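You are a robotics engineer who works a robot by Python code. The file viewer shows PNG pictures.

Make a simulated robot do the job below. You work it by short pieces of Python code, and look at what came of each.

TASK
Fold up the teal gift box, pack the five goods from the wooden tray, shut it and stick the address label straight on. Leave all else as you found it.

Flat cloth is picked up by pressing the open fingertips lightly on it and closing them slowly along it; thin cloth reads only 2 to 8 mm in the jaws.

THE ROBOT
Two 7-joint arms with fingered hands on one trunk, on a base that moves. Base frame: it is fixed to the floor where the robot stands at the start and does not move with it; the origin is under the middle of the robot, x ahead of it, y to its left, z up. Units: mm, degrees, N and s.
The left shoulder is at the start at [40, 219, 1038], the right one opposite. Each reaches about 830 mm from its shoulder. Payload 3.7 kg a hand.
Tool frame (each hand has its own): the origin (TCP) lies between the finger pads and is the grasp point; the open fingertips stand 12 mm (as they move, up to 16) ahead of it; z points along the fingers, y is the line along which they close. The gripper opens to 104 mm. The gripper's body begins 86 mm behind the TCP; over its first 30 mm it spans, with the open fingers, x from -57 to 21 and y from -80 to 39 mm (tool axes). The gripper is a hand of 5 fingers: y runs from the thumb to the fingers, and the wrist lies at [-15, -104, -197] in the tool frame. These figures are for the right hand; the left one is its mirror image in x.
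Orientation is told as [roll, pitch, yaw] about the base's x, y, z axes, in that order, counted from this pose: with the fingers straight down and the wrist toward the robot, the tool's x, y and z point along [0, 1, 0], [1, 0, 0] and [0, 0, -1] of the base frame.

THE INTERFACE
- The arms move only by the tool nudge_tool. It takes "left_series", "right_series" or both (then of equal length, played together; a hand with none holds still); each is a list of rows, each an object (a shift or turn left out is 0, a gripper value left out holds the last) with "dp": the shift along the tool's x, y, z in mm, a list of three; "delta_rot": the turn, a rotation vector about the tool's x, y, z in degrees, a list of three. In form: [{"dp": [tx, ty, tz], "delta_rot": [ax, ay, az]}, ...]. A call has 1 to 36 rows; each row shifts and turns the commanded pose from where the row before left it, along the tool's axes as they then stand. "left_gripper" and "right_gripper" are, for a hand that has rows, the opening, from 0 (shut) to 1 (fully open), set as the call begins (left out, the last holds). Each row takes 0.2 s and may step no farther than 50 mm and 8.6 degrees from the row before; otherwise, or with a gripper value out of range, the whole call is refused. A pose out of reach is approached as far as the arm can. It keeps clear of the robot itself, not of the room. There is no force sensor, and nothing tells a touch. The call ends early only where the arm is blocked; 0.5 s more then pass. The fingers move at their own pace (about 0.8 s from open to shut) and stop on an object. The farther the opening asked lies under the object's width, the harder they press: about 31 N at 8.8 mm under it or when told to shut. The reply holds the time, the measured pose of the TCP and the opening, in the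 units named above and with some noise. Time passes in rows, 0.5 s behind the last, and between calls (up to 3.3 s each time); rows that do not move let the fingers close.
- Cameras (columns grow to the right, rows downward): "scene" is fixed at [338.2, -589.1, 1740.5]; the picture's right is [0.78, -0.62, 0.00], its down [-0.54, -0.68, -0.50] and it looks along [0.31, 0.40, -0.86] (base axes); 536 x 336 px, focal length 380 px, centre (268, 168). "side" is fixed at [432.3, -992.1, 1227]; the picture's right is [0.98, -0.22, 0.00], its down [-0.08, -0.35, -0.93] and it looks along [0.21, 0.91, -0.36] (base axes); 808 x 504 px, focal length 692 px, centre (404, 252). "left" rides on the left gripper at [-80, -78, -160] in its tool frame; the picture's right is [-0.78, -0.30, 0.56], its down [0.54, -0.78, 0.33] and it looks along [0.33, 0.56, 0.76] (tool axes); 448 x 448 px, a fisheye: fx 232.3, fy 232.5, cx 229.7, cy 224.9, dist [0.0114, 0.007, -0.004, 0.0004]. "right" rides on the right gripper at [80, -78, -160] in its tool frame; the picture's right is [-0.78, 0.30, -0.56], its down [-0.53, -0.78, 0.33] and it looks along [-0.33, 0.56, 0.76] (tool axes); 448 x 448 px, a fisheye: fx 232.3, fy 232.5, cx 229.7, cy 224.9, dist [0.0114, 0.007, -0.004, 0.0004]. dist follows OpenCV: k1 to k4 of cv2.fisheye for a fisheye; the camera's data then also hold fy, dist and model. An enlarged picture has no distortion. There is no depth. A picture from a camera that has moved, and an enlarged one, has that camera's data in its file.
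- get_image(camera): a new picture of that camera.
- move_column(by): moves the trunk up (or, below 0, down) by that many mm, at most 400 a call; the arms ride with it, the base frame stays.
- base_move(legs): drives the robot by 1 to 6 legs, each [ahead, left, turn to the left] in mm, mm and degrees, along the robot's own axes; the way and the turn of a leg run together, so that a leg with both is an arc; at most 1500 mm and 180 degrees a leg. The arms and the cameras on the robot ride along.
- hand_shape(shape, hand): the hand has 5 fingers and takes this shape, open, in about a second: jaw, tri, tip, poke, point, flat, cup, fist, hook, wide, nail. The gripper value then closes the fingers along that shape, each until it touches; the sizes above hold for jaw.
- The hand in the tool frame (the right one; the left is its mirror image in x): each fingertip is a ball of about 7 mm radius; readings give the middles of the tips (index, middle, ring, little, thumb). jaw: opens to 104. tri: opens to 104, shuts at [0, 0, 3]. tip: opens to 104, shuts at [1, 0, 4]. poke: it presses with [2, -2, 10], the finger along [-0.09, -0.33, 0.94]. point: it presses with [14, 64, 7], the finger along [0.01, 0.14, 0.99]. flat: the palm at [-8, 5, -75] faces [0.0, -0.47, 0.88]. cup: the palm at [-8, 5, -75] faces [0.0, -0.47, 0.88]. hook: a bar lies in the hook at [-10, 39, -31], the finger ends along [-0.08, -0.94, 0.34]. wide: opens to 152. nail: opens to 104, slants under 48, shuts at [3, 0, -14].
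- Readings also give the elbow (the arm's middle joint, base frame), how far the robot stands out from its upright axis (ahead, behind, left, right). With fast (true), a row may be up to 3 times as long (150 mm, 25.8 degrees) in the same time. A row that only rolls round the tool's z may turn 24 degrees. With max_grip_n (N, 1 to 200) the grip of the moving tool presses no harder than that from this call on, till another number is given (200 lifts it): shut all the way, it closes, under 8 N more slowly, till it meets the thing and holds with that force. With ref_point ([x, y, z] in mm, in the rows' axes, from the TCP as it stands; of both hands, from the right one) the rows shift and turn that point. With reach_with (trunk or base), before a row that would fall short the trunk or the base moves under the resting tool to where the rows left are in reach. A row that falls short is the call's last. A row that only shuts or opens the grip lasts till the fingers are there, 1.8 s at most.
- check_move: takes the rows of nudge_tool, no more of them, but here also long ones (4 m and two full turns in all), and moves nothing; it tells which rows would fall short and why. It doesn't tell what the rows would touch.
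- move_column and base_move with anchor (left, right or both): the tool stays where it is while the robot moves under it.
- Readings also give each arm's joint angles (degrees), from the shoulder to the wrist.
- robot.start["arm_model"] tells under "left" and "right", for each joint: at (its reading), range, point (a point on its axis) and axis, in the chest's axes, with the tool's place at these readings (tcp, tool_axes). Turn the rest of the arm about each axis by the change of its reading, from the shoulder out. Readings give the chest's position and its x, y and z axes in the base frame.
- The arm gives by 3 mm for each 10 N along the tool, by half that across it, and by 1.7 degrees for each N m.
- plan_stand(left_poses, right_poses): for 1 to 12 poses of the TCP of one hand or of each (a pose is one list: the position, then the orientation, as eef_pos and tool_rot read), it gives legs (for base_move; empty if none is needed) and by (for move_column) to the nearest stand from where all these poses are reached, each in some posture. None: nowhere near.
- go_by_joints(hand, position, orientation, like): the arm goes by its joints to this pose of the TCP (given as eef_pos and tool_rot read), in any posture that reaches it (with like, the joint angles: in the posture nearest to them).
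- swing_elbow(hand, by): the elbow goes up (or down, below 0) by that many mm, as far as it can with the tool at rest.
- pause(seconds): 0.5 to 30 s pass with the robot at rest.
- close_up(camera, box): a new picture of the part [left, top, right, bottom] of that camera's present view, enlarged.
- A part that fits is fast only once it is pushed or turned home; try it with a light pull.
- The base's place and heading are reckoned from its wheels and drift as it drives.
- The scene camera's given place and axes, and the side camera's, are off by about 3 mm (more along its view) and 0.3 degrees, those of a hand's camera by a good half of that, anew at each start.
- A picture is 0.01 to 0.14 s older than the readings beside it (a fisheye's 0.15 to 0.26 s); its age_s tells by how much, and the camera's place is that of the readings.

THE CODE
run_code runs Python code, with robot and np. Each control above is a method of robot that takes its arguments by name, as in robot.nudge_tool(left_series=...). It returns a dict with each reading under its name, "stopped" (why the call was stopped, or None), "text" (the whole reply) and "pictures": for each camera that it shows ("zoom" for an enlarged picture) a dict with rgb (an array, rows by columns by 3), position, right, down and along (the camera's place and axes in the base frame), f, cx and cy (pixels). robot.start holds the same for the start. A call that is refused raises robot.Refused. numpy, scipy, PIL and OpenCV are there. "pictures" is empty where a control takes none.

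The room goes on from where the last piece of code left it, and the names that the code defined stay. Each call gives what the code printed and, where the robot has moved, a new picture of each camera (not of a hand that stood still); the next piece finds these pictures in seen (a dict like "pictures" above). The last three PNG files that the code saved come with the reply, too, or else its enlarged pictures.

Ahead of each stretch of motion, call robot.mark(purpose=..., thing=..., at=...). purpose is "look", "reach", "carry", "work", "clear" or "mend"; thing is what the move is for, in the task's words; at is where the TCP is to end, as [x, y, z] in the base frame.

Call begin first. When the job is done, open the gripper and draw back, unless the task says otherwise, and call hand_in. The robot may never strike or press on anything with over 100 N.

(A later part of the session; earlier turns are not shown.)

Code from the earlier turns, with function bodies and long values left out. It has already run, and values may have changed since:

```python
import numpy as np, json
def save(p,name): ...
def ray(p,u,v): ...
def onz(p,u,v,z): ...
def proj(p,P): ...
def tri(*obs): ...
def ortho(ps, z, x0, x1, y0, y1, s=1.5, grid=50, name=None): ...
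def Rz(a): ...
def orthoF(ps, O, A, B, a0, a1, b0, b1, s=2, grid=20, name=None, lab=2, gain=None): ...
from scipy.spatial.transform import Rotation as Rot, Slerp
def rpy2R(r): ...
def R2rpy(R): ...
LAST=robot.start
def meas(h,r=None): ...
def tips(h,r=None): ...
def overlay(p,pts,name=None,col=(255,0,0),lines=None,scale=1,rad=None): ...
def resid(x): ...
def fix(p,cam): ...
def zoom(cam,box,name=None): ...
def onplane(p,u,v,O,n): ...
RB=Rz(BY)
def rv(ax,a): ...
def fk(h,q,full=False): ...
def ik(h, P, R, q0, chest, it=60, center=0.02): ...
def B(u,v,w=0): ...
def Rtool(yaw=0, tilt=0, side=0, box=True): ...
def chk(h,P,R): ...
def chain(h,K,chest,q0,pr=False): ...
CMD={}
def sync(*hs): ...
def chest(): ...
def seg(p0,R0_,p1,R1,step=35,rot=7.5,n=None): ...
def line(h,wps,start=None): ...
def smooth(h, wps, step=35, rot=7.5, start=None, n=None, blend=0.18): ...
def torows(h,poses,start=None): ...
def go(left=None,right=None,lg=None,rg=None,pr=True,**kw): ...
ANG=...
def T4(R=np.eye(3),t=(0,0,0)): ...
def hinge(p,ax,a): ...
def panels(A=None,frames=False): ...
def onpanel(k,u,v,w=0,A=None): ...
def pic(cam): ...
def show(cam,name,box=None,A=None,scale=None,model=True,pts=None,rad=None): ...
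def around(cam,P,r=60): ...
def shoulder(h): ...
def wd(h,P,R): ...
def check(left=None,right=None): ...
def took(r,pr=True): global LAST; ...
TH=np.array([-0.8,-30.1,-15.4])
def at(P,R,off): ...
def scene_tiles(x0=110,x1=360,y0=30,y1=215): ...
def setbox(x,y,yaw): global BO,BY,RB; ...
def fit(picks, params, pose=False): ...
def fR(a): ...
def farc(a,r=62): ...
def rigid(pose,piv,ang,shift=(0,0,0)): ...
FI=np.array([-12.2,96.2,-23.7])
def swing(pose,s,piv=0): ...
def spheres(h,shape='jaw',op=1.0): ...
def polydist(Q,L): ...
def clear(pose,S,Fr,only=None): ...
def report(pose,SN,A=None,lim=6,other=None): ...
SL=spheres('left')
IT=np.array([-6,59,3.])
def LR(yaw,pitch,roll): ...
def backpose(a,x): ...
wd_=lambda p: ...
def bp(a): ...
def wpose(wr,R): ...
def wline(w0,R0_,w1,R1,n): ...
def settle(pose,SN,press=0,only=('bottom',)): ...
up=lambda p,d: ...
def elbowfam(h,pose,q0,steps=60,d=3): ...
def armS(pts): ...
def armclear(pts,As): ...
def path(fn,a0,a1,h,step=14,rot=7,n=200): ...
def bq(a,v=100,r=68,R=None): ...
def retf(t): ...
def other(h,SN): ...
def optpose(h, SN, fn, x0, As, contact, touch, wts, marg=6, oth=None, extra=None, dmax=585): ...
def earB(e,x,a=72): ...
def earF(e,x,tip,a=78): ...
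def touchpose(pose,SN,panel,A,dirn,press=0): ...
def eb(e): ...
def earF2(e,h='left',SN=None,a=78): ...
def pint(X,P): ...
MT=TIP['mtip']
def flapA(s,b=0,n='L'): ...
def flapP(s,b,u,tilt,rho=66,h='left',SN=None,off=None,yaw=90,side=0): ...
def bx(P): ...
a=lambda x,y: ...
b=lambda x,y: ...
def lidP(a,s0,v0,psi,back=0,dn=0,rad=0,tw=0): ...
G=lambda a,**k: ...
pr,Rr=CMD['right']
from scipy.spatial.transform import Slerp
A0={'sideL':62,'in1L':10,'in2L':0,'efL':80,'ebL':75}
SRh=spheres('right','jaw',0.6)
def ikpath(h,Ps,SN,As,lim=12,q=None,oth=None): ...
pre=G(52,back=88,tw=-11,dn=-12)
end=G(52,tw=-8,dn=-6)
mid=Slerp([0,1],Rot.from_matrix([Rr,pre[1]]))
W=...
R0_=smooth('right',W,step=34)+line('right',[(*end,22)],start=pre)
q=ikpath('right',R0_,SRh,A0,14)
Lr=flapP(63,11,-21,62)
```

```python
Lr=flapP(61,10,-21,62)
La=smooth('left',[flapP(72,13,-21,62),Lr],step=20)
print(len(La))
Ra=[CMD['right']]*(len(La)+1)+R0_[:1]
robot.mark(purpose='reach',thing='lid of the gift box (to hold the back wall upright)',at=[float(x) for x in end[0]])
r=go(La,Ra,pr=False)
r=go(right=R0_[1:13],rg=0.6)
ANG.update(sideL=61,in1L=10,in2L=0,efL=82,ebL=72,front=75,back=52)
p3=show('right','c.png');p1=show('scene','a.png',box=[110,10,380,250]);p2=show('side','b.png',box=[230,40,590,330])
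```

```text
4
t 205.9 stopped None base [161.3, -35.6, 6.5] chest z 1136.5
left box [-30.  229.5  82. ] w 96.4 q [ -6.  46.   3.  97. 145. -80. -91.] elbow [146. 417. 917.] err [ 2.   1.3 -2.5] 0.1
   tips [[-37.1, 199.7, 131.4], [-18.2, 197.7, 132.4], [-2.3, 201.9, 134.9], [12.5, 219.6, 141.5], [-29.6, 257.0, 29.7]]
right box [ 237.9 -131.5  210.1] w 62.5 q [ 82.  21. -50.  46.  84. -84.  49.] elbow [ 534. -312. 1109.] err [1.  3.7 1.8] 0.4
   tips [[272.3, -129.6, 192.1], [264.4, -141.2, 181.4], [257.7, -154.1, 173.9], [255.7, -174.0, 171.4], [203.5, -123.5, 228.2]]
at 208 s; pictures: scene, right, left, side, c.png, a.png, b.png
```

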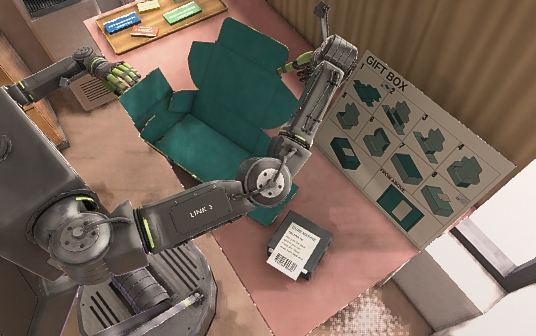

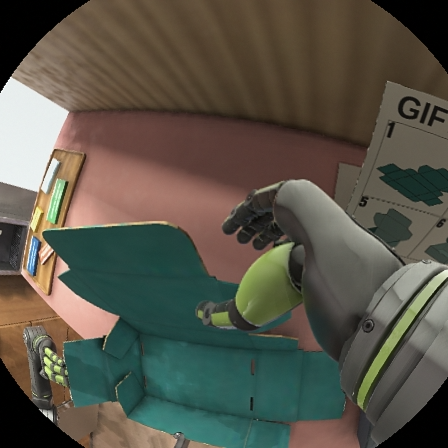

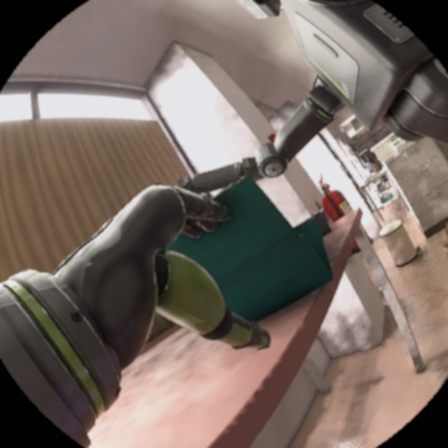

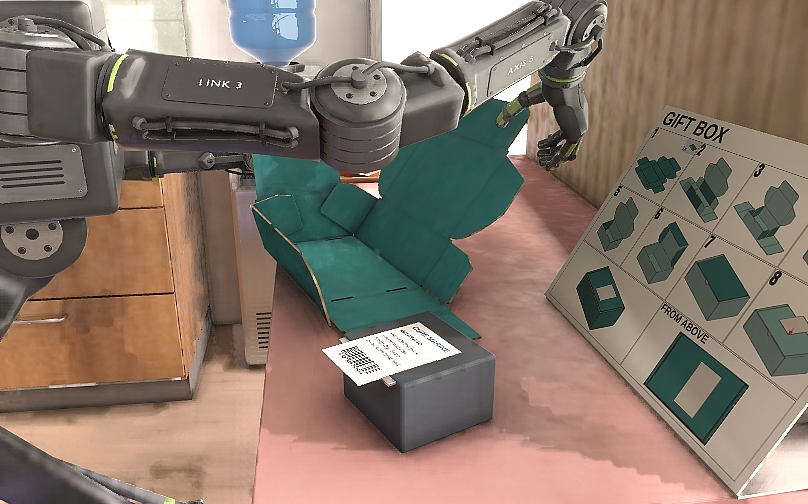

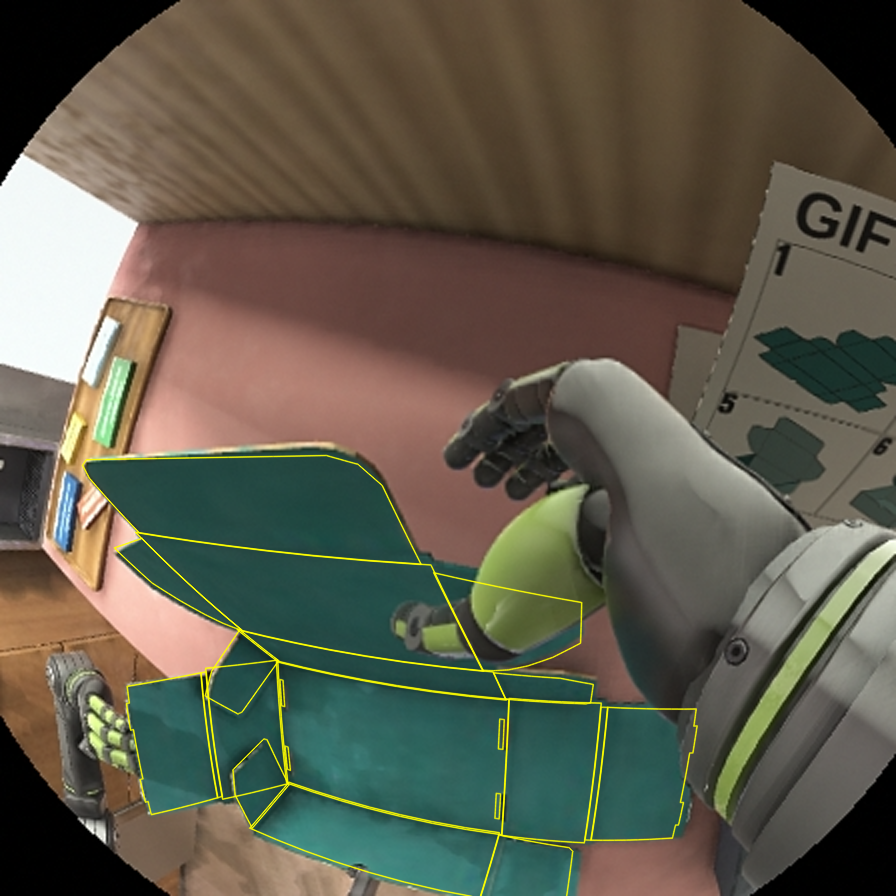

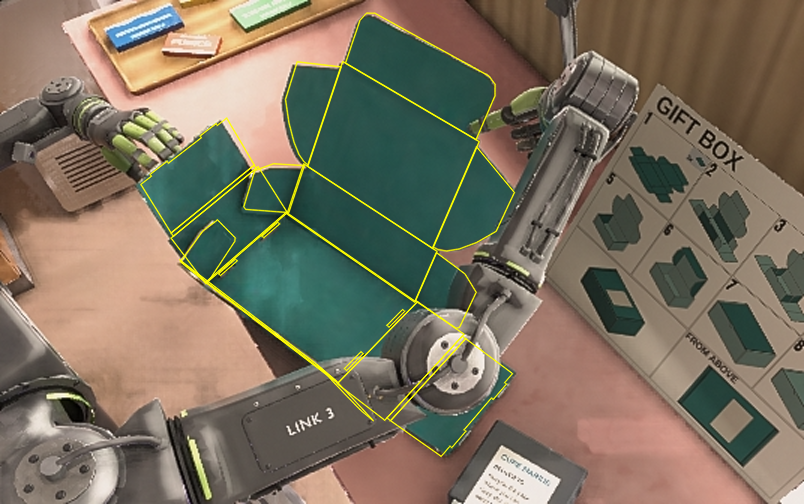

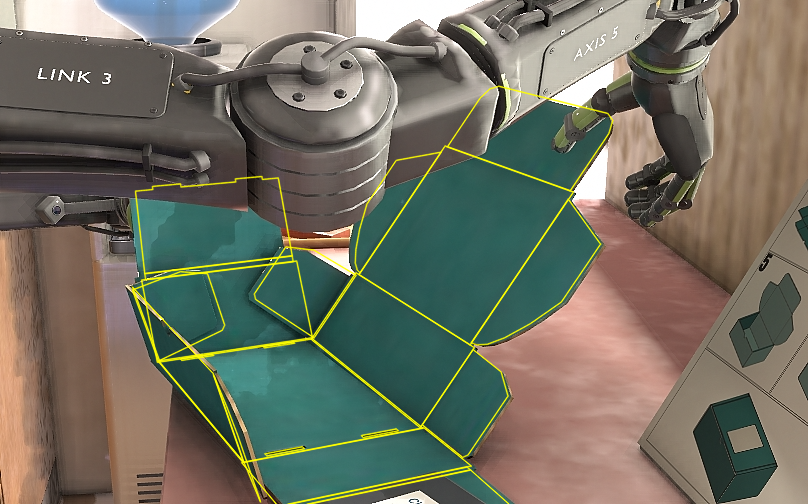

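```python
gs=lambda a:G(a,tw=np.interp(a,[52,75],[-8,0]),dn=np.interp(a,[52,62],[-6,0]))
R1_=path(gs,52,89.5,'right',step=14)
As=[{'back':a_} for a_ in np.linspace(52,89.5,len(R1_)+1)[1:]]
q=ikpath('right',R1_,spheres('right','jaw',0.2),As,6,q=[78,24,-62,58,92,-74,57])
check(right=R0_[13:]+R1_)
```

```text
0 [201. -69. 166.] 535 [ 77  27 -62  65  91 -72  59] 0 [ 525 -338 1081] ttip/lid:2 ('dustR', 129)
1 [190. -69. 173.] 520 [ 76  29 -61  71  91 -71  61] 0 [ 520 -352 1078] ttip/lid:3 ('dustR', 129)
2 [179. -69. 180.] 505 [ 75  32 -60  76  90 -69  62] 0 [ 514 -366 1075] ttip/lid:4 ('dustR', 129)
3 [168. -69. 185.] 489 [ 74  34 -60  81  90 -68  62] 0 [ 508 -379 1072] ttip/lid:4 ('dustR', 129)
4 [156. -69. 191.] 473 [ 73  37 -59  86  89 -66  63] 0 [ 501 -391 1069] ttip/lid:5 ('dustR', 129)
5 [144. -69. 195.] 457 [ 71  39 -58  91  88 -64  63] 0 [ 493 -403 1066] ttip/lid:6 ('dustR', 130)
6 [132. -69. 199.] 440 [ 70  42 -57  96  87 -62  64] 0 [ 485 -414 1063]  ('dustR', 130)
7 [119. -69. 202.] 419 [ 68  44 -56 101  85 -59  65] 0 [ 475 -427 1060]  ('dustR', 132)
8 [106. -69. 204.] 399 [ 67  47 -55 106  82 -56  67] 0 [ 465 -439 1057]  ('dustR', 134)
9 [ 94. -69. 205.] 378 [ 65  50 -55 111  78 -54  68] 0 [ 454 -451 1055]  ('dustR', 136)
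10 [ 81. -69. 205.] 358 [ 62  52 -54 116  75 -51  70] 0 [ 443 -461 1052]  ('dustR', 139)
check 15 rows: ok
at 210 s; pictures: scene, side
```

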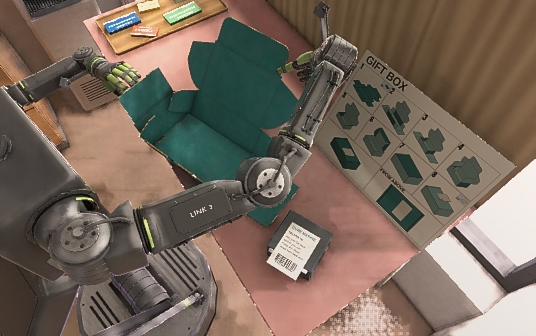

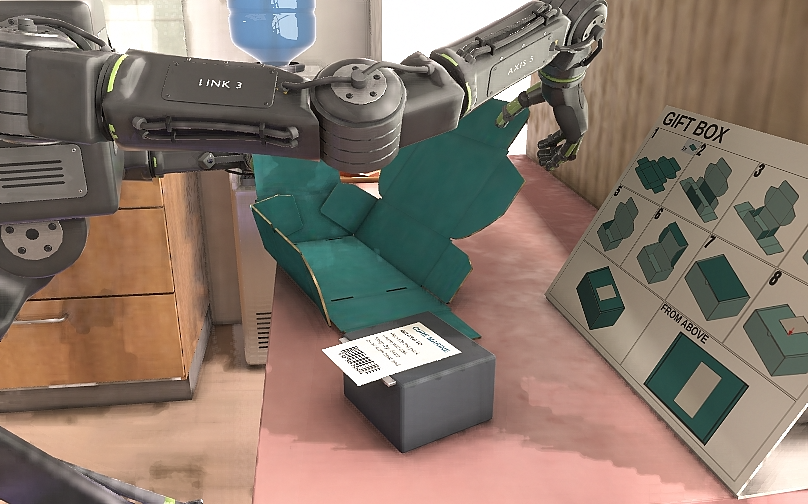

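```python
R1_=path(gs,52,87,'right',step=14)
r=go(right=R0_[13:],pr=False)
robot.mark(purpose='work',thing='back wall and lid of the gift box (hold upright)',at=[float(x) for x in R1_[-1][0]])
r=go(right=R1_,rg=0.14)
ANG.update(back=86,ebL=86)
p3=show('right','c.png');p1=show('scene','a.png',box=[110,10,380,250]);p2=show('side','b.png',box=[200,40,560,330])
```

```text
t 217.5 stopped None base [161.3, -35.5, 6.5] chest z 1136.5
left box [-30.  229.1  82. ] w 96.4 q [ -6.  46.   2.  97. 145. -80. -91.] elbow [149. 413. 914.] err [ 2.   1.  -2.5] 0.1
   tips [[-37.1, 199.4, 131.4], [-18.2, 197.4, 132.4], [-2.3, 201.6, 134.9], [12.6, 219.3, 141.5], [-29.6, 256.7, 29.7]]
right box [ 89.2 -69.7 205.5] w 14.4 q [ 58.  46. -46. 113.  75. -59.  67.] elbow [ 454. -441. 1026.] err [-0.7 -0.7  0.3] 0.3
   tips [[104.3, -62.5, 206.2], [103.4, -73.7, 193.3], [102.6, -86.8, 184.2], [104.2, -106.5, 180.6], [72.5, -67.3, 204.3]]
at 220 s; pictures: scene, right, side, c.png, a.png, b.png
```

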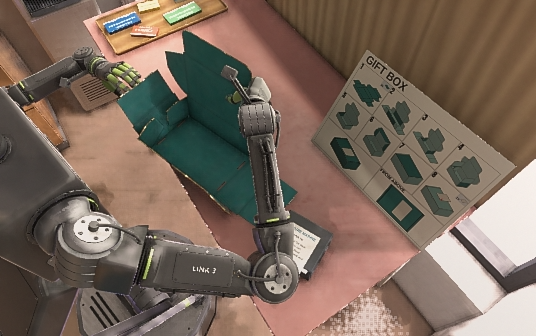

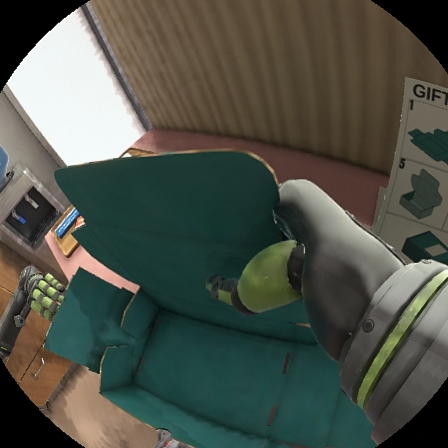

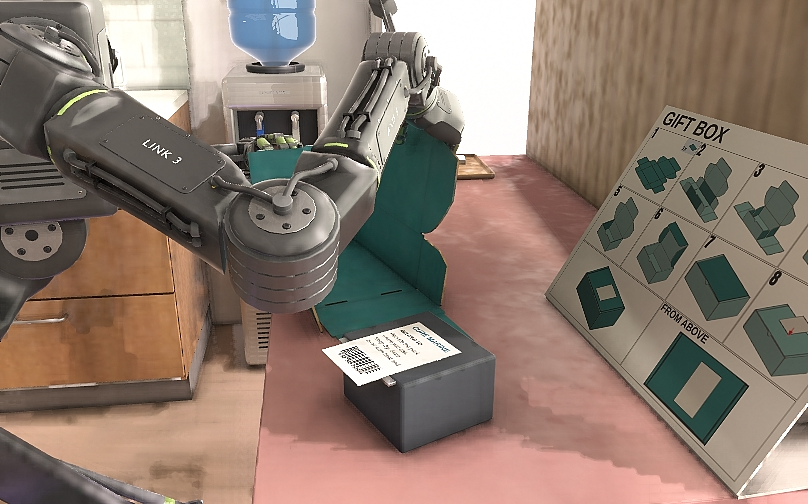

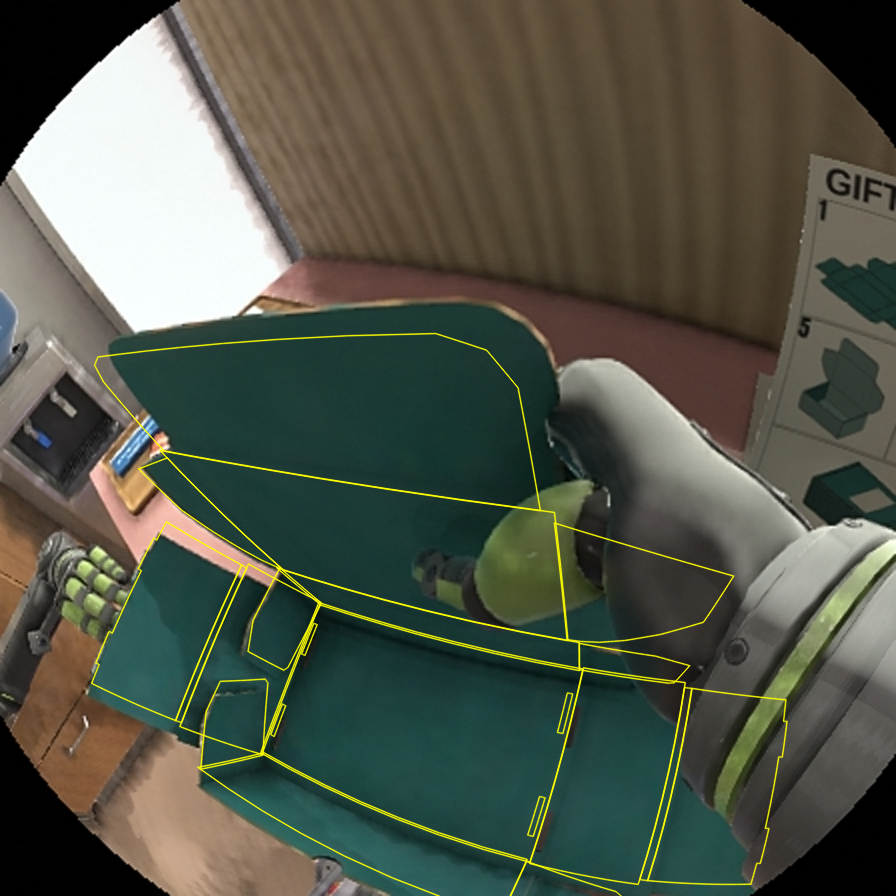

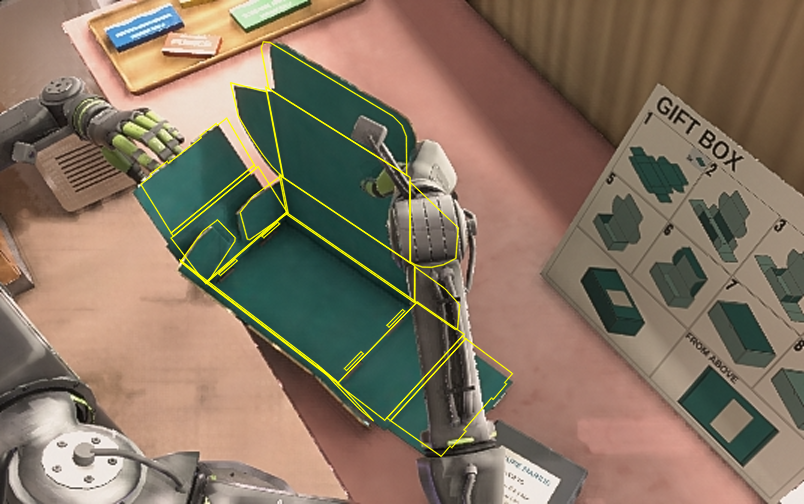

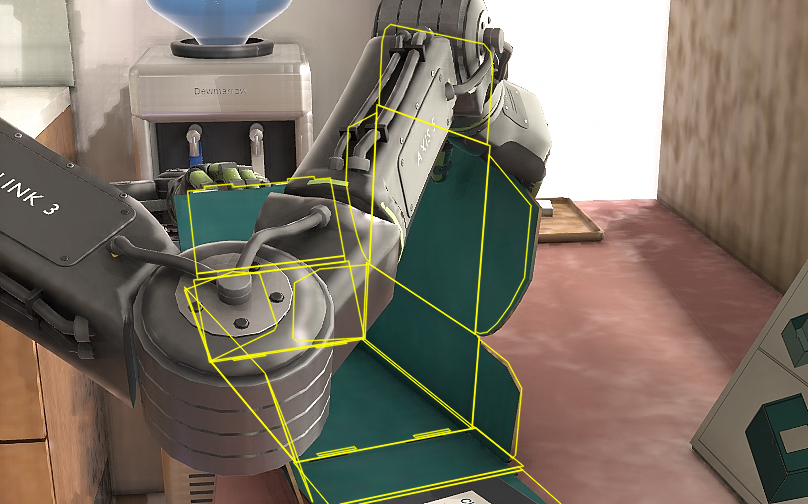

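```python
pa=show('scene','a.png',box=[110,55,250,145],model=False)
pb=show('right','b.png',box=[30,230,250,448],model=False)
pc=show('scene','c.png',box=[180,140,320,230],model=False)
```

```text
at 223 s; pictures: a.png, b.png, c.png
```

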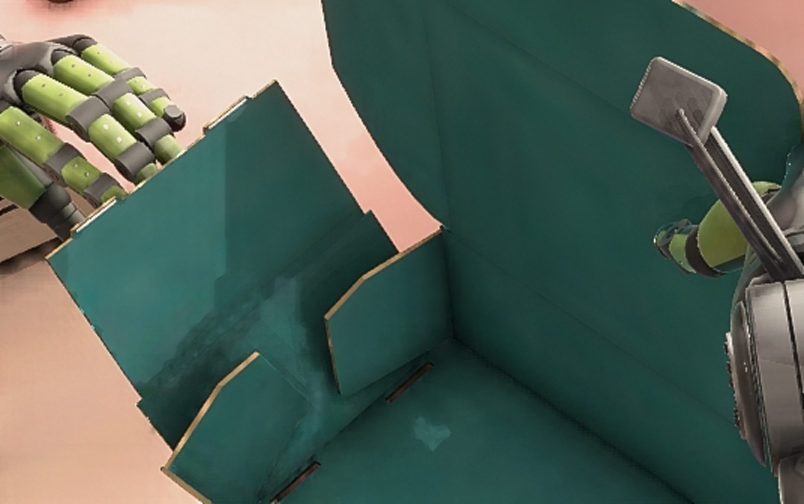

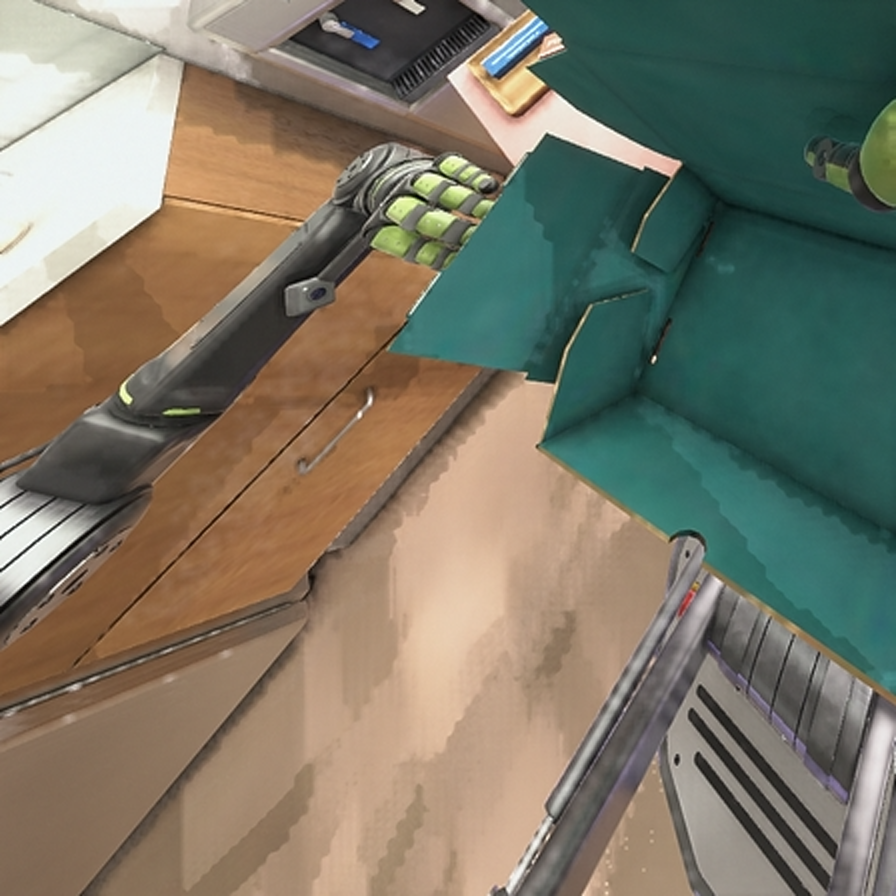

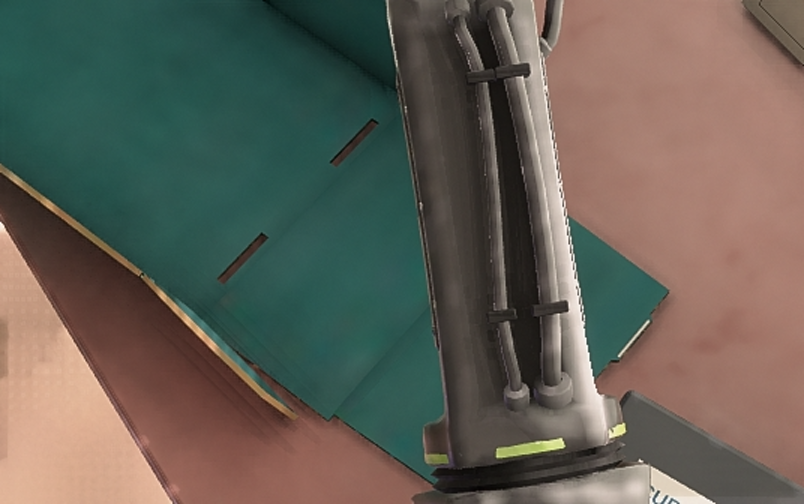

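```python
picks=[(pa,a(432,365),'bottom',(58,119.3,0)),(pa,a(387,400),'bottom',(26,119.3,0)),(pa,a(318,463),'bottom',(-26,119.3,0)),
(pc,a(376,121),'bottom',(58,-119.3,0)),(pc,a(333,163),'bottom',(26,-119.3,0)),(pc,a(265,234),'bottom',(-26,-119.3,0)),(pc,a(220,281),'bottom',(-58,-119.3,0)),
(pc,a(668,291),'inR',(73,-292,0)),(pc,a(329,419),'sideR',(-80,-206.5,0)),
(pa,a(47,259),'inL',(-73,292,-1.5)),(pa,a(275,81),'inL',(73,292,-1.5)),(pb,b(390,350),'inL',(-73,292,-1.5)),(pb,b(549,133),'inL',(73,292,-1.5)),
(pa,a(138,403),'sideL',(-80,206.5,-1.5)),(pa,a(371,211),'sideL',(80,206.5,-1.5)),(pb,b(525,379),'sideL',(-80,206.5,-1.5)),
(pa,a(257,354),'efL',(-142,197,-1.5)),(pa,a(220,384),'efL',(-155,172,-1.5)),(pa,a(164,470),'efL',(-158,122.3,-1.5)),(pb,b(539,446),'efL',(-158,122.3,-1.5)),(pb,b(590,306),'efL',(-142,197,-1.5)),
(pa,a(327,317),'ebL',(142,197,-1.5)),(pa,a(364,276),'ebL',(155,172,-1.5)),(pa,a(442,229),'ebL',(158,122.3,-1.5)),(pb,b(681,163),'ebL',(158,122.3,-1.5)),(pb,b(634,250),'ebL',(142,197,-1.5)),
(pc,a(143,276),'front',(-160,-122.3,-1.5))]
fit(picks,['sideL','in1L','efL','ebL','front','back'],pose=True)
M=panels(None,True)['lid'][0]
print('right tips in lid frame',((tips('right')-M[:3,3])@M[:3,:3]).round(1))
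print(report(meas('left'),SL,None,10))
```

```text
{'sideL': np.float64(58.4), 'in1L': np.float64(6.9), 'efL': np.float64(78.9), 'ebL': np.float64(82.9), 'front': np.float64(74.3), 'back': np.float64(81.5)} [546.1  -2.6 823. ] 13.08 res [1.5 0.8 0.4 0.5 0.4 0.6 0.2 0.7 1.5 0.7 0.8 1.  1.9 0.5 0.5 2.2 0.9 0.8
 0.1 1.7 1.3 0.5 0.3 0.7 2.6 1.7 1.8]
right tips in lid frame [[289.7 -55.   -6.3]
 [276.9 -66.2  -7.3]
 [267.7 -79.4  -7.7]
 [264.3 -99.   -9.8]
 [283.1 -59.7  24.9]]
i2/inL:6 itip/inL:-0 m2/inL:0 mtip/inL:-1 r2/inL:4 rtip/inL:0
at 223 s; pictures: none, as the robot has not moved
```

```python
p0=CMD['right'];hb=B(79,0,-1.5);ax=RB@[0,-1,0]
def swing(p,ang,down=0):
    Rm=rv(ax,ang);return (hb+Rm@(p[0]-hb)-[0,0,down],Rm@p[1])
# square the pinch to the lid as it now lies
Rsq=lidP(84.3,286,-69,40)[1]
p1=(p0[0],Rsq)
robot.mark(purpose='work',thing='back wall and lid of the gift box (hold upright)',at=[float(x) for x in swing(p1,3.3,1.6)[0]])
r=go(right=[p1,p1,p1,swing(p1,0,1.6),swing(p1,1.1,1.6),swing(p1,2.2,1.6),swing(p1,3.3,1.6)],rg=0.0,max_grip_n=4)
ANG.update(back=87.6,ebL=86)
p3=show('right','c.png');p1_=show('scene','a.png',box=[110,10,380,250]);p2=show('side','b.png',box=[200,40,560,330])
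```

```text
t 225.6 stopped None base [161.3, -35.6, 6.5] chest z 1136.5
left box [-18.1 237.2  82.1] w 96.4 q [ -6.  46.   2.  97. 145. -80. -91.] elbow [149. 413. 914.] err [ 1.8  0.9 -2.4] 0.1
   tips [[-25.4, 207.4, 131.5], [-6.5, 205.4, 132.5], [9.5, 209.5, 135.0], [24.4, 227.1, 141.6], [-17.6, 264.7, 29.8]]
right box [ 86.7 -62.9 205.2] w 0.1 q [ 57.  48. -45. 116.  74. -59.  68.] elbow [ 444. -451. 1022.] err [-1.8 -1.4  0.7] 0.4
   tips [[93.7, -56.0, 206.4], [93.4, -66.4, 194.0], [90.7, -80.7, 182.3], [90.9, -99.9, 180.2], [80.0, -60.4, 203.3]]
at 228 s; pictures: scene, right, side, c.png, a.png, b.png
```

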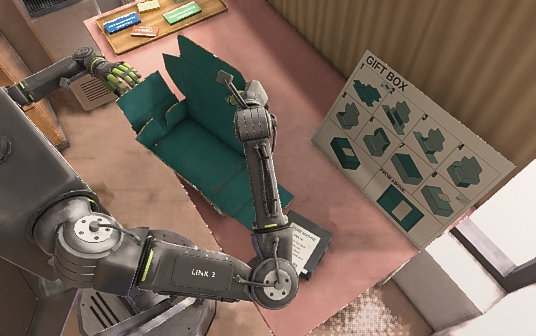

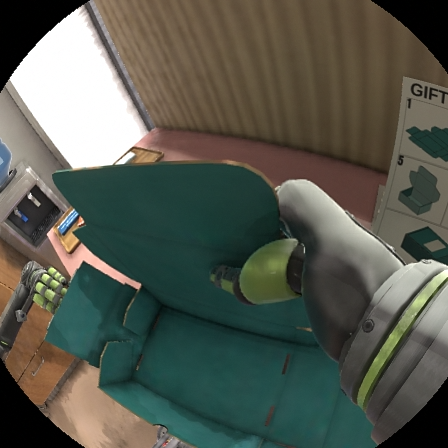

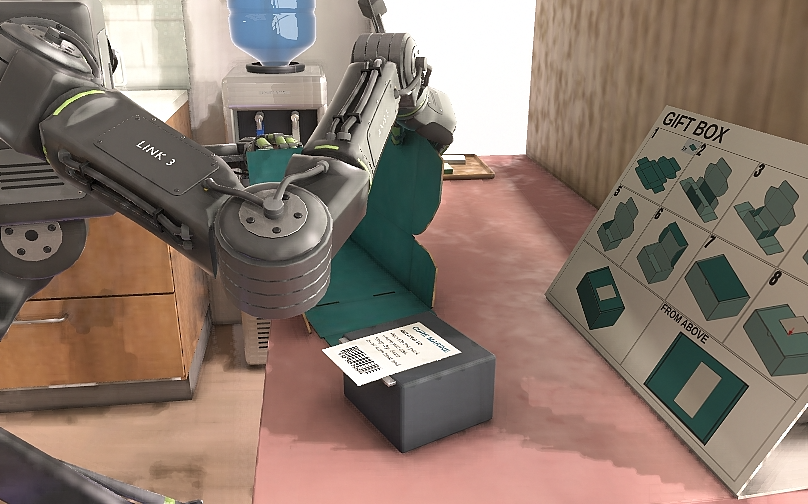

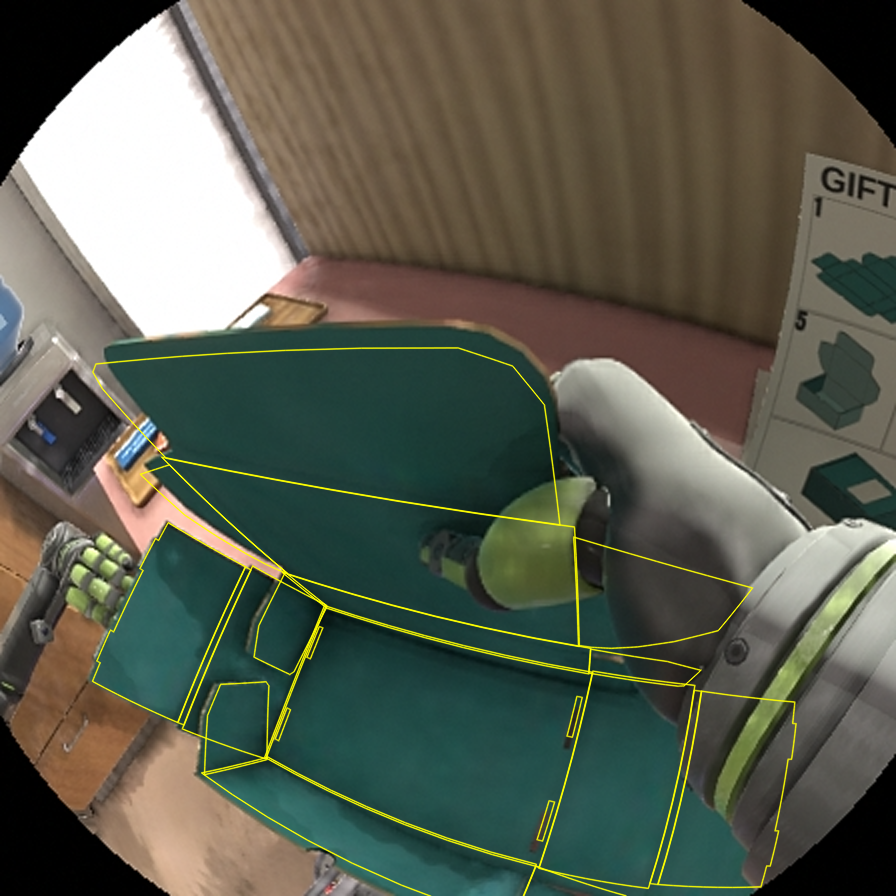

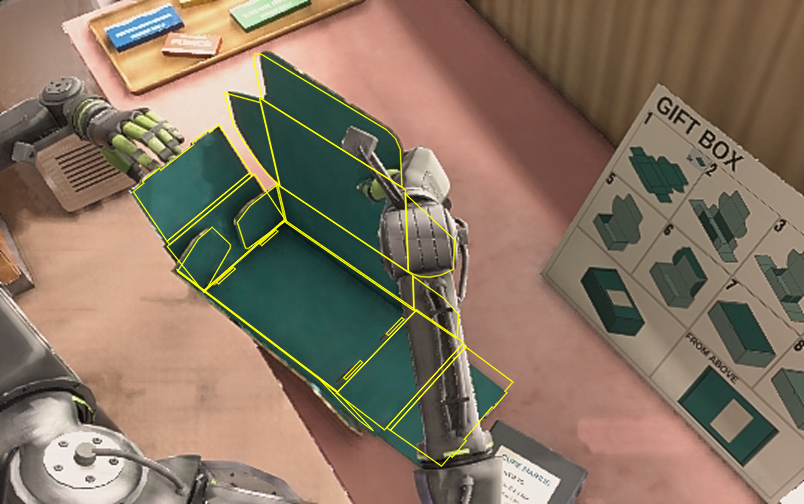

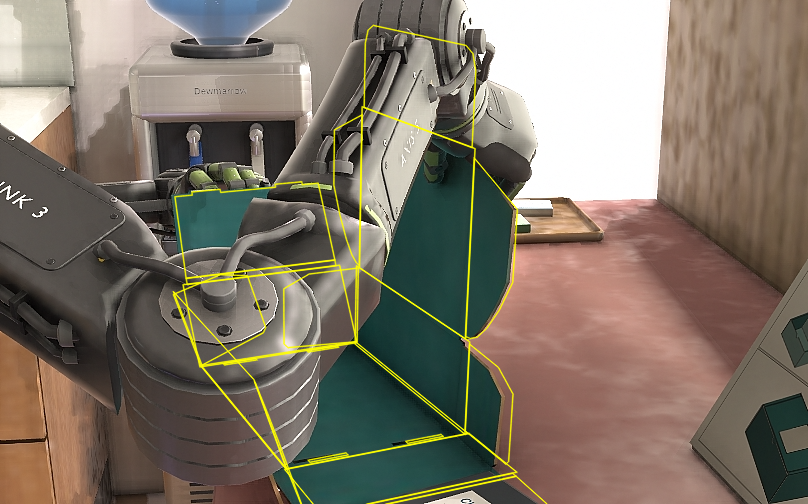

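```python
pa=show('scene','a.png',box=[110,55,250,145],model=False)
pb=show('side','b.png',box=[300,190,480,340],model=False)
pc=show('scene','c.png',box=[180,140,320,230],model=False)
```

```text
at 231 s; pictures: a.png, b.png, c.png
```

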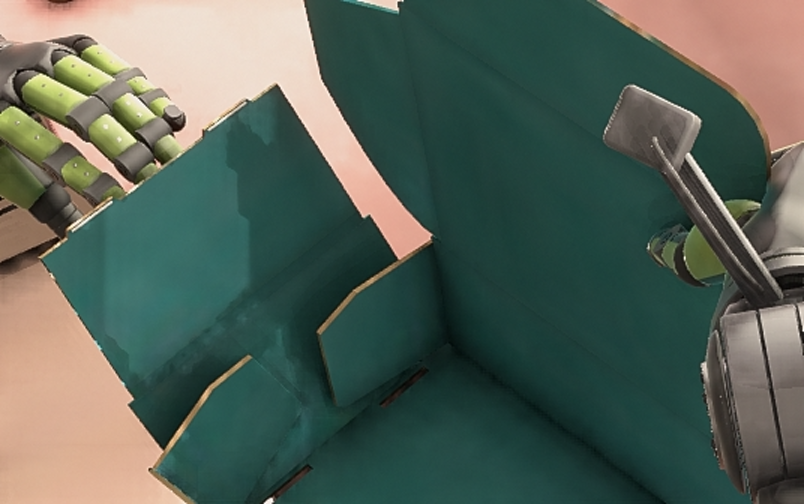

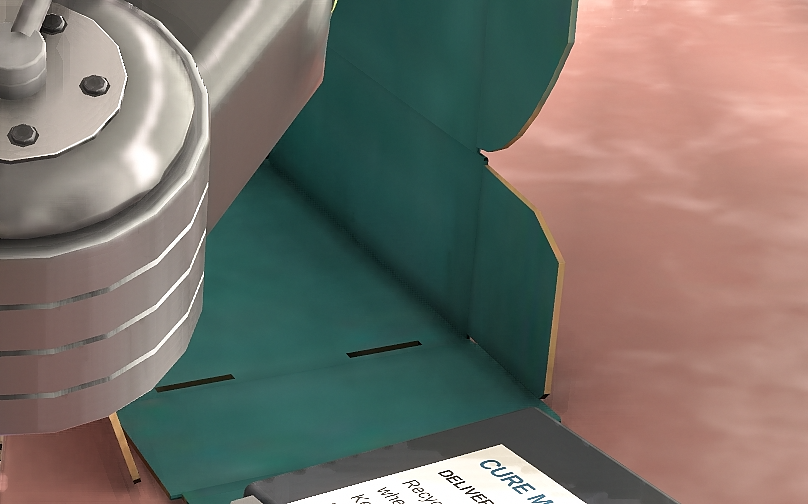

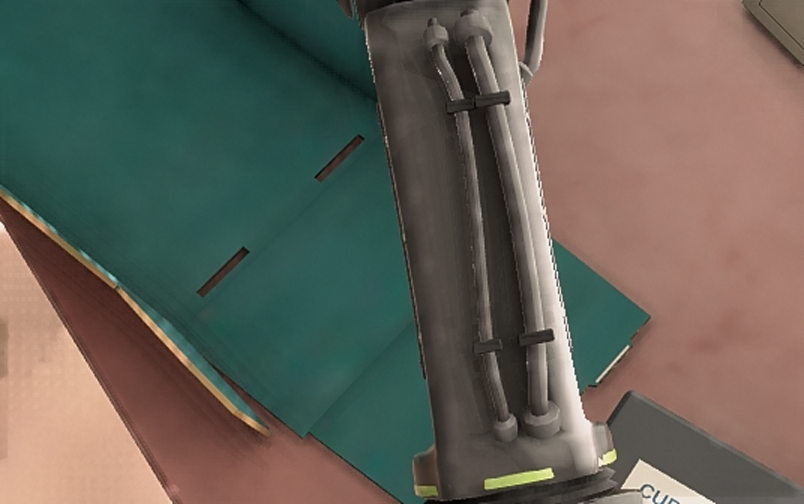

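```python
picks=[(pa,a(426,370),'bottom',(58,119.3,0)),(pa,a(381,404),'bottom',(26,119.3,0)),(pa,a(311,466),'bottom',(-26,119.3,0)),
(pc,a(361,136),'bottom',(58,-119.3,0)),(pc,a(317,179),'bottom',(26,-119.3,0)),(pc,a(247,249),'bottom',(-26,-119.3,0)),(pc,a(200,294),'bottom',(-58,-119.3,0)),
(pc,a(650,317),'inR',(73,-292,0)),(pc,a(303,436),'sideR',(-80,-206.5,0)),
(pa,a(40,259),'inL',(-73,292,-1.5)),(pa,a(275,85),'inL',(73,292,-1.5)),
(pa,a(129,403),'sideL',(-80,206.5,-1.5)),(pa,a(369,215),'sideL',(80,206.5,-1.5)),
(pa,a(249,357),'efL',(-142,197,-1.5)),(pa,a(211,387),'efL',(-155,172,-1.5)),(pa,a(152,469),'efL',(-158,122.3,-1.5)),
(pa,a(319,333),'ebL',(142,197,-1.5)),(pa,a(356,290),'ebL',(155,172,-1.5)),(pa,a(432,240),'ebL',(158,122.3,-1.5)),
(pc,a(118,288),'front',(-160,-122.3,-1.5)),(pb,(420,343),'bottom',(58,-119.3,0)),(pb,(348,355),'bottom',(26,-119.3,0)),(pb,(233,377),'bottom',(-26,-119.3,0)),
(pb,(562,262),'ebR',(142,-197,-1.5)),(pb,(537,210),'ebR',(155,-172,-1.5)),(pb,(487,165),'ebR',(158,-122.3,-1.5)),(pa,a(399,12),'lid',(307,114.5,-1.5))]
fit(picks,['sideL','in1L','efL','ebL','front','back','lid','ebR'],pose=True)
M=panels(None,True)['lid'][0]
print('right tips in lid frame',((tips('right')-M[:3,3])@M[:3,:3]).round(1))
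print(report(meas('left'),SL,None,10))
print(MT,IT,TH,FI)
```

```text
{'sideL': np.float64(58.9), 'in1L': np.float64(7.0), 'efL': np.float64(79.2), 'ebL': np.float64(85.1), 'front': np.float64(74.8), 'back': np.float64(84.4), 'lid': np.float64(1.2), 'ebR': np.float64(0.2)} [538.   -3.6 823. ] 11.44 res [0.8 0.9 1.  0.4 0.7 0.5 0.2 1.  0.9 0.5 0.7 1.  0.7 0.6 0.3 0.9 0.1 0.4
 0.8 1.2 0.3 0.6 0.6 0.2 0.2 0.6 2.1]
right tips in lid frame [[288.2 -53.9  -8.1]
 [275.8 -64.3  -9. ]
 [264.  -78.7  -7.6]
 [262.  -97.9  -8.5]
 [284.  -58.7   5.3]]
i2/inL:6 itip/inL:-0 m2/inL:1 mtip/inL:-1 r2/inL:5 rtip/inL:1
[11. 59.  4.] [-6. 59.  3.] [ -0.8 -30.1 -15.4] [-12.2  96.2 -23.7]
at 231 s; pictures: none, as the robot has not moved
```

```python
def rollA(s,b,n='L'): return {'side'+n:s,'in1'+n:min(b,90),'in2'+n:max(b-90,0)}
def rollP(s,b,op,u=-8,rho=52,tmax=62,h='left',gap=0.5,yaw=90,tmin=0):
    # middle fingertip on the inner wall at rho, thumb on the outer wall (if the lean allows)
    sg=1 if h=='left' else -1;n='L' if sg>0 else 'R';A=rollA(s,b,n);SN=spheres(h,'jaw',op);Fr=panels(A,True)
    off=np.array([11*sg,7+52*op,4]);P=onpanel('in'+n,u+11,sg*(212.5+rho),-11,A)
    th=np.char.startswith(SN[1],'t');SF=(SN[0][~th],SN[1][~th])
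    def pose(t): return touchpose(at(P,Rtool(-yaw*sg,t),off),SF,'in'+n,A,Fr['in'+n][0][:3,2])
    def g(t):
        p=pose(t);M=Fr['side'+n][0];Q=(p[0]+SN[0][th][:,:3]@p[1].T-M[:3,3])@M[:3,:3]
        return (-Q[:,2]-3-SN[0][th][:,3])[Q[:,1]*sg<215].min()-gap
    if g(tmax)>0: t=tmax
    elif g(tmin)<0: t=tmin
    else:
        from scipy.optimize import brentq;t=brentq(g,tmin,tmax)
    return pose(t),t,g(t),A,SN
for s,b_,op,rho in[(59,7,.65,66),(72,13,.65,62),(84,22,.65,58),(90,35,.65,56),(90,50,.65,54),(90,65,.65,53),(90,80,.65,53),(90,95,.65,54),(90,105,.65,56),(90,120,.5,52),(90,135,.42,50),(90,150,.3,48),(90,165,.2,46),(90,180,.09,44)]:
    p,t,g_,A,SN=rollP(s,b_,op,rho=rho);A.update(efL=90,ebL=90,front=80)
    T=(p[0]+p[1]@[0,-8-52*op,3])
    print(s,b_,op,bx(p[0]),'tilt',round(t),'gap',round(g_,1),'thumb',bx(T),round(wd_(p)),report(p,SN,A,6))
```

```text
Traceback (most recent call last):
  File "code95", line 18, in <module>
    p,t,g_,A,SN=rollP(s,b_,op,rho=rho);A.update(efL=90,ebL=90,front=80)
                ~~~~~^^^^^^^^^^^^^^^^^
  File "code95", line 12, in rollP
    if g(tmax)>0: t=tmax
       ~^^^^^^
  File "code95", line 11, in g
    return (-Q[:,2]-3-SN[0][th][:,3])[Q[:,1]*sg<215].min()-gap
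           ~~~~~~~~~~~~~~~~~~~~~~~~~~~~~~~~~~~~~~~~~~~~~^^
ValueError: zero-size array to reduction operation minimum which has no identity
at 231 s; pictures: none, as the robot has not moved
```

```python
from scipy.optimize import brentq
def rollP(s,b,op,u=-8,rho=52,tmax=62,h='left',gap=0.5,yaw=90,tmin=0):
    sg=1 if h=='left' else -1;n='L' if sg>0 else 'R';A=rollA(s,b,n);SN=spheres(h,'jaw',op);Fr=panels(A,True)
    off=np.array([11*sg,7+52*op,4]);P=onpanel('in'+n,u+11,sg*(212.5+rho),-11,A)
    th=np.char.startswith(SN[1],'t');SF=(SN[0][~th],SN[1][~th]);ST=SN[0][SN[1]=='ttip']
    def pose(t): return touchpose(at(P,Rtool(-yaw*sg,t),off),SF,'in'+n,A,Fr['in'+n][0][:3,2])
    def g(t):
        p=pose(t);M=Fr['side'+n][0];Q=(p[0]+ST[:,:3]@p[1].T-M[:3,3])@M[:3,:3]
        return (-Q[:,2]-3-ST[:,3]).min()-gap
    t=tmax if g(tmax)>0 and g(tmin)>0 and b<60 else tmin if g(tmin)<0 else tmax if g(tmax)>0 else brentq(g,tmin,tmax)
    return pose(t),t,g(t),A,SN
for s,b_,op,rho in[(59,7,.65,66),(72,13,.65,62),(84,22,.65,58),(90,35,.65,56),(90,50,.65,54),(90,65,.65,53),(90,80,.65,53),(90,95,.65,54),(90,105,.65,56),(90,120,.5,52),(90,135,.42,50),(90,150,.3,48),(90,165,.2,46),(90,180,.09,44)]:
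    p,t,g_,A,SN=rollP(s,b_,op,rho=rho);A.update(efL=90,ebL=90,front=80)
    T=(p[0]+p[1]@[0,-8-52*op,3])
    print(s,b_,op,bx(p[0]),'tilt',round(t),'gap',round(g_,1),'thumb',bx(T),round(wd_(p)),report(p,SN,A,6))
```

```text
59 7 0.65 [ -8. 227.  96.] tilt 62 gap 61.5 thumb [ -8. 244.  58.] 432 i2/inL:5 itip/inL:1 m2/inL:0 mtip/inL:0 r2/inL:4 rtip/inL:2
72 13 0.65 [ -8. 188. 109.] tilt 62 gap 43.5 thumb [ -8. 205.  71.] 410 itip/inL:1 m2/inL:3 mtip/inL:-0 rtip/inL:3
84 22 0.65 [ -8. 147. 109.] tilt 62 gap 21.4 thumb [ -8. 164.  71.] 397 itip/inL:1 m2/inL:5 mtip/inL:0 rtip/inL:4
90 35 0.65 [ -8. 119. 102.] tilt 62 gap 1.5 thumb [ -8. 136.  63.] 394 ttip/sideL:2 itip/inL:1 mtip/inL:0 rtip/inL:4
90 50 0.65 [ -8. 112.  95.] tilt 53 gap 0.0 thumb [ -8. 135.  60.] 378 ttip/efL:4 ttip/sideL:1 itip/inL:1 mtip/inL:-0 rtip/inL:4
90 65 0.65 [ -8. 107.  87.] tilt 44 gap -0.0 thumb [ -8. 135.  56.] 364 ttip/efL:4 ttip/sideL:0 itip/inL:1 mtip/inL:0 rtip/inL:4
90 80 0.65 [ -8. 103.  78.] tilt 37 gap -0.0 thumb [ -8. 135.  50.] 355 ttip/efL:4 t2/sideL:6 ttip/sideL:0 itip/inL:1 mtip/inL:-0 rtip/inL:4
90 95 0.65 [ -8. 101.  66.] tilt 32 gap 0.0 thumb [ -8. 135.  42.] 351 ttip/efL:3 t2/sideL:5 ttip/sideL:1 i2/inL:5 itip/inL:1 mtip/inL:0 rtip/inL:4
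90 105 0.65 [ -8. 100.  58.] tilt 29 gap -0.0 thumb [ -8. 135.  35.] 351 ttip/efL:3 t2/sideL:5 ttip/sideL:0 i2/inL:5 itip/inL:0 mtip/inL:0 rtip/inL:4
90 120 0.5 [ -8. 103.  59.] tilt 11 gap 0.0 thumb [ -8. 135.  50.] 333 ttip/efL:4 t2/sideL:3 ttip/sideL:1 i2/inL:6 itip/inL:0 mtip/inL:0 rtip/inL:4
90 135 0.42 [ -8. 106.  51.] tilt 9 gap -0.0 thumb [ -8. 135.  43.] 334 ttip/efL:4 t2/sideL:4 ttip/sideL:0 i2/inL:5 itip/inL:0 mtip/inL:-0 rtip/inL:3
90 150 0.3 [ -8. 110.  47.] tilt 0 gap -2.1 thumb [ -8. 133.  44.] 334 t2/efL:4 ttip/efL:2 t1/sideL:4 t2/sideL:1 ttip/sideL:-2 t1/stripL:4 i2/inL:5 itip/inL:0 mtip/inL:0 rtip/inL:3
90 165 0.2 [ -8. 116.  42.] tilt 0 gap -1.3 thumb [ -8. 134.  39.] 334 t2/efL:6 ttip/efL:2 t2/sideL:3 ttip/sideL:-1 i2/inL:5 itip/inL:0 mtip/inL:0 rtip/inL:2
90 180 0.09 [ -8. 122.  40.] tilt 0 gap -1.1 thumb [ -8. 134.  37.] 334 itip/efL:3 ttip/efL:2 ltip/ebL:6 mtip/ebL:4 rtip/ebL:4 t2/sideL:4 ttip/sideL:-1 i2/inL:4 itip/inL:-0 l2/inL:4 ltip/inL:3 mtip/inL:-0 rtip/inL:1 ttip/inL:5
at 231 s; pictures: none, as the robot has not moved
```

```python
K=[(59,7,66),(72,13,62),(84,22,58),(90,35,56),(90,50,54),(90,65,53),(90,80,53),(90,95,54)]
PSa=[rollP(s,b_,.65,rho=rho)[0] for s,b_,rho in K]
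La=smooth('left',PSa,step=13,rot=5)
q=ikpath('left',La[::2],spheres('left','jaw',.65),{'sideL':0},-50)
check(La)
r=robot.check_move(left_series=torows('left',La+[rollP(90,120,.5,rho=52)[0],rollP(90,135,.42,rho=50)[0],rollP(90,180,.09,rho=44)[0]]));print(r['text'][:600])
```

```text
0 [-10. 230.  94.] 432 [  0  31  14  98 130 -91 -76] 0 [175 359 867]  ('inL', 122)
1 [ -7. 210. 105.] 421 [  1  29  13 100 128 -89 -73] 0 [184 349 861]  ('inL', 108)
2 [ -8. 182. 109.] 408 [  2  26  11 104 125 -86 -72] 0 [188 337 855]  ('inL', 90)
3 [ -8. 156. 109.] 399 [  2  24   8 106 122 -83 -71] 0 [192 326 850]  ('inL', 72)
4 [ -8. 129. 106.] 394 [  2  22   5 107 119 -80 -71] 0 [195 315 845]  ('inL', 53)
5 [ -8. 115.  98.] 384 [  4  24   1 110 115 -77 -68] 0 [199 325 850]  ('inL', 56)
6 [ -8. 109.  90.] 367 [  7  30  -5 114 108 -73 -62] 0 [210 353 866]  ('inL', 75)
7 [ -8. 103.  78.] 355 [ 11  36 -12 117 102 -70 -55] 0 [225 380 886]  ('inL', 93)
check 16 rows: ok
every row is in reach
left fingertips at the last pose, as now bent (base frame): [[511.0, 57.0, 857.0], [528.0, 60.0, 856.0], [545.0, 62.0, 861.0], [559.0, 68.0, 880.0], [494.0, 173.0, 859.0]]
at 234 s; pictures: scene, side
```

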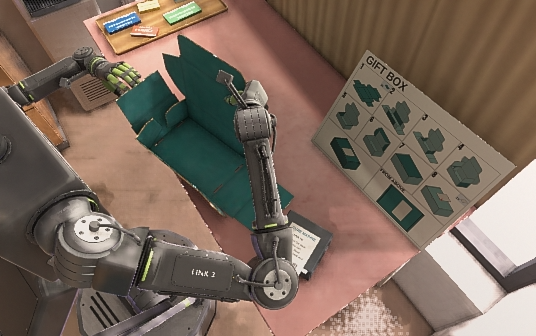

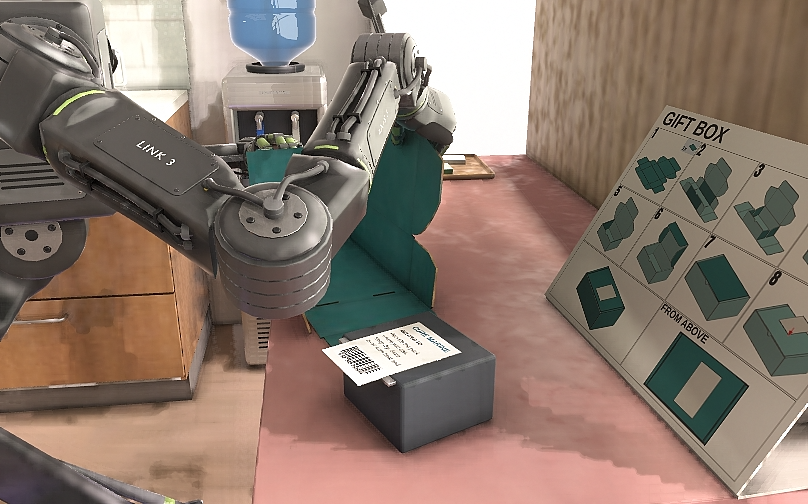

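```python
Rh=[up(CMD['right'],-1.3)]
robot.mark(purpose='work',thing='left side wall of the gift box (roll over)',at=[float(x) for x in La[-1][0]])
r=go([La[0]]+La[:12],Rh,lg=0.65)
ANG.update(sideL=90,in1L=55,in2L=0,efL=90,ebL=90,front=77)
p3=show('right','c.png',box=[30,230,250,448]);p1_=show('scene','a.png',box=[110,55,250,165]);p2=show('left','b.png')
```

```text
t 237.7 stopped None base [161.3, -35.6, 6.5] chest z 1136.2
left box [ -9.4 113.5  90.8] w 70.0 q [  7.  44. -16. 112. 127. -60. -76.] elbow [202. 408. 910.] err [-1.4  2.2 -3. ] 0.5
   tips [[-15.9, 85.4, 120.1], [1.5, 84.9, 121.6], [17.8, 87.6, 123.8], [33.6, 97.2, 133.2], [-9.2, 136.7, 56.5]]
right box [ 97.2 -61.  205.3] w 0.1 q [ 56.  48. -45. 116.  74. -58.  68.] elbow [ 444. -451. 1029.] err [-1.2 -1.4  2.1] 0.3
   tips [[104.0, -53.9, 206.5], [104.1, -64.3, 194.1], [101.7, -78.6, 182.4], [103.5, -97.0, 180.7], [90.4, -58.6, 203.4]]
at 238 s; pictures: scene, left, side, c.png, a.png, b.png
```

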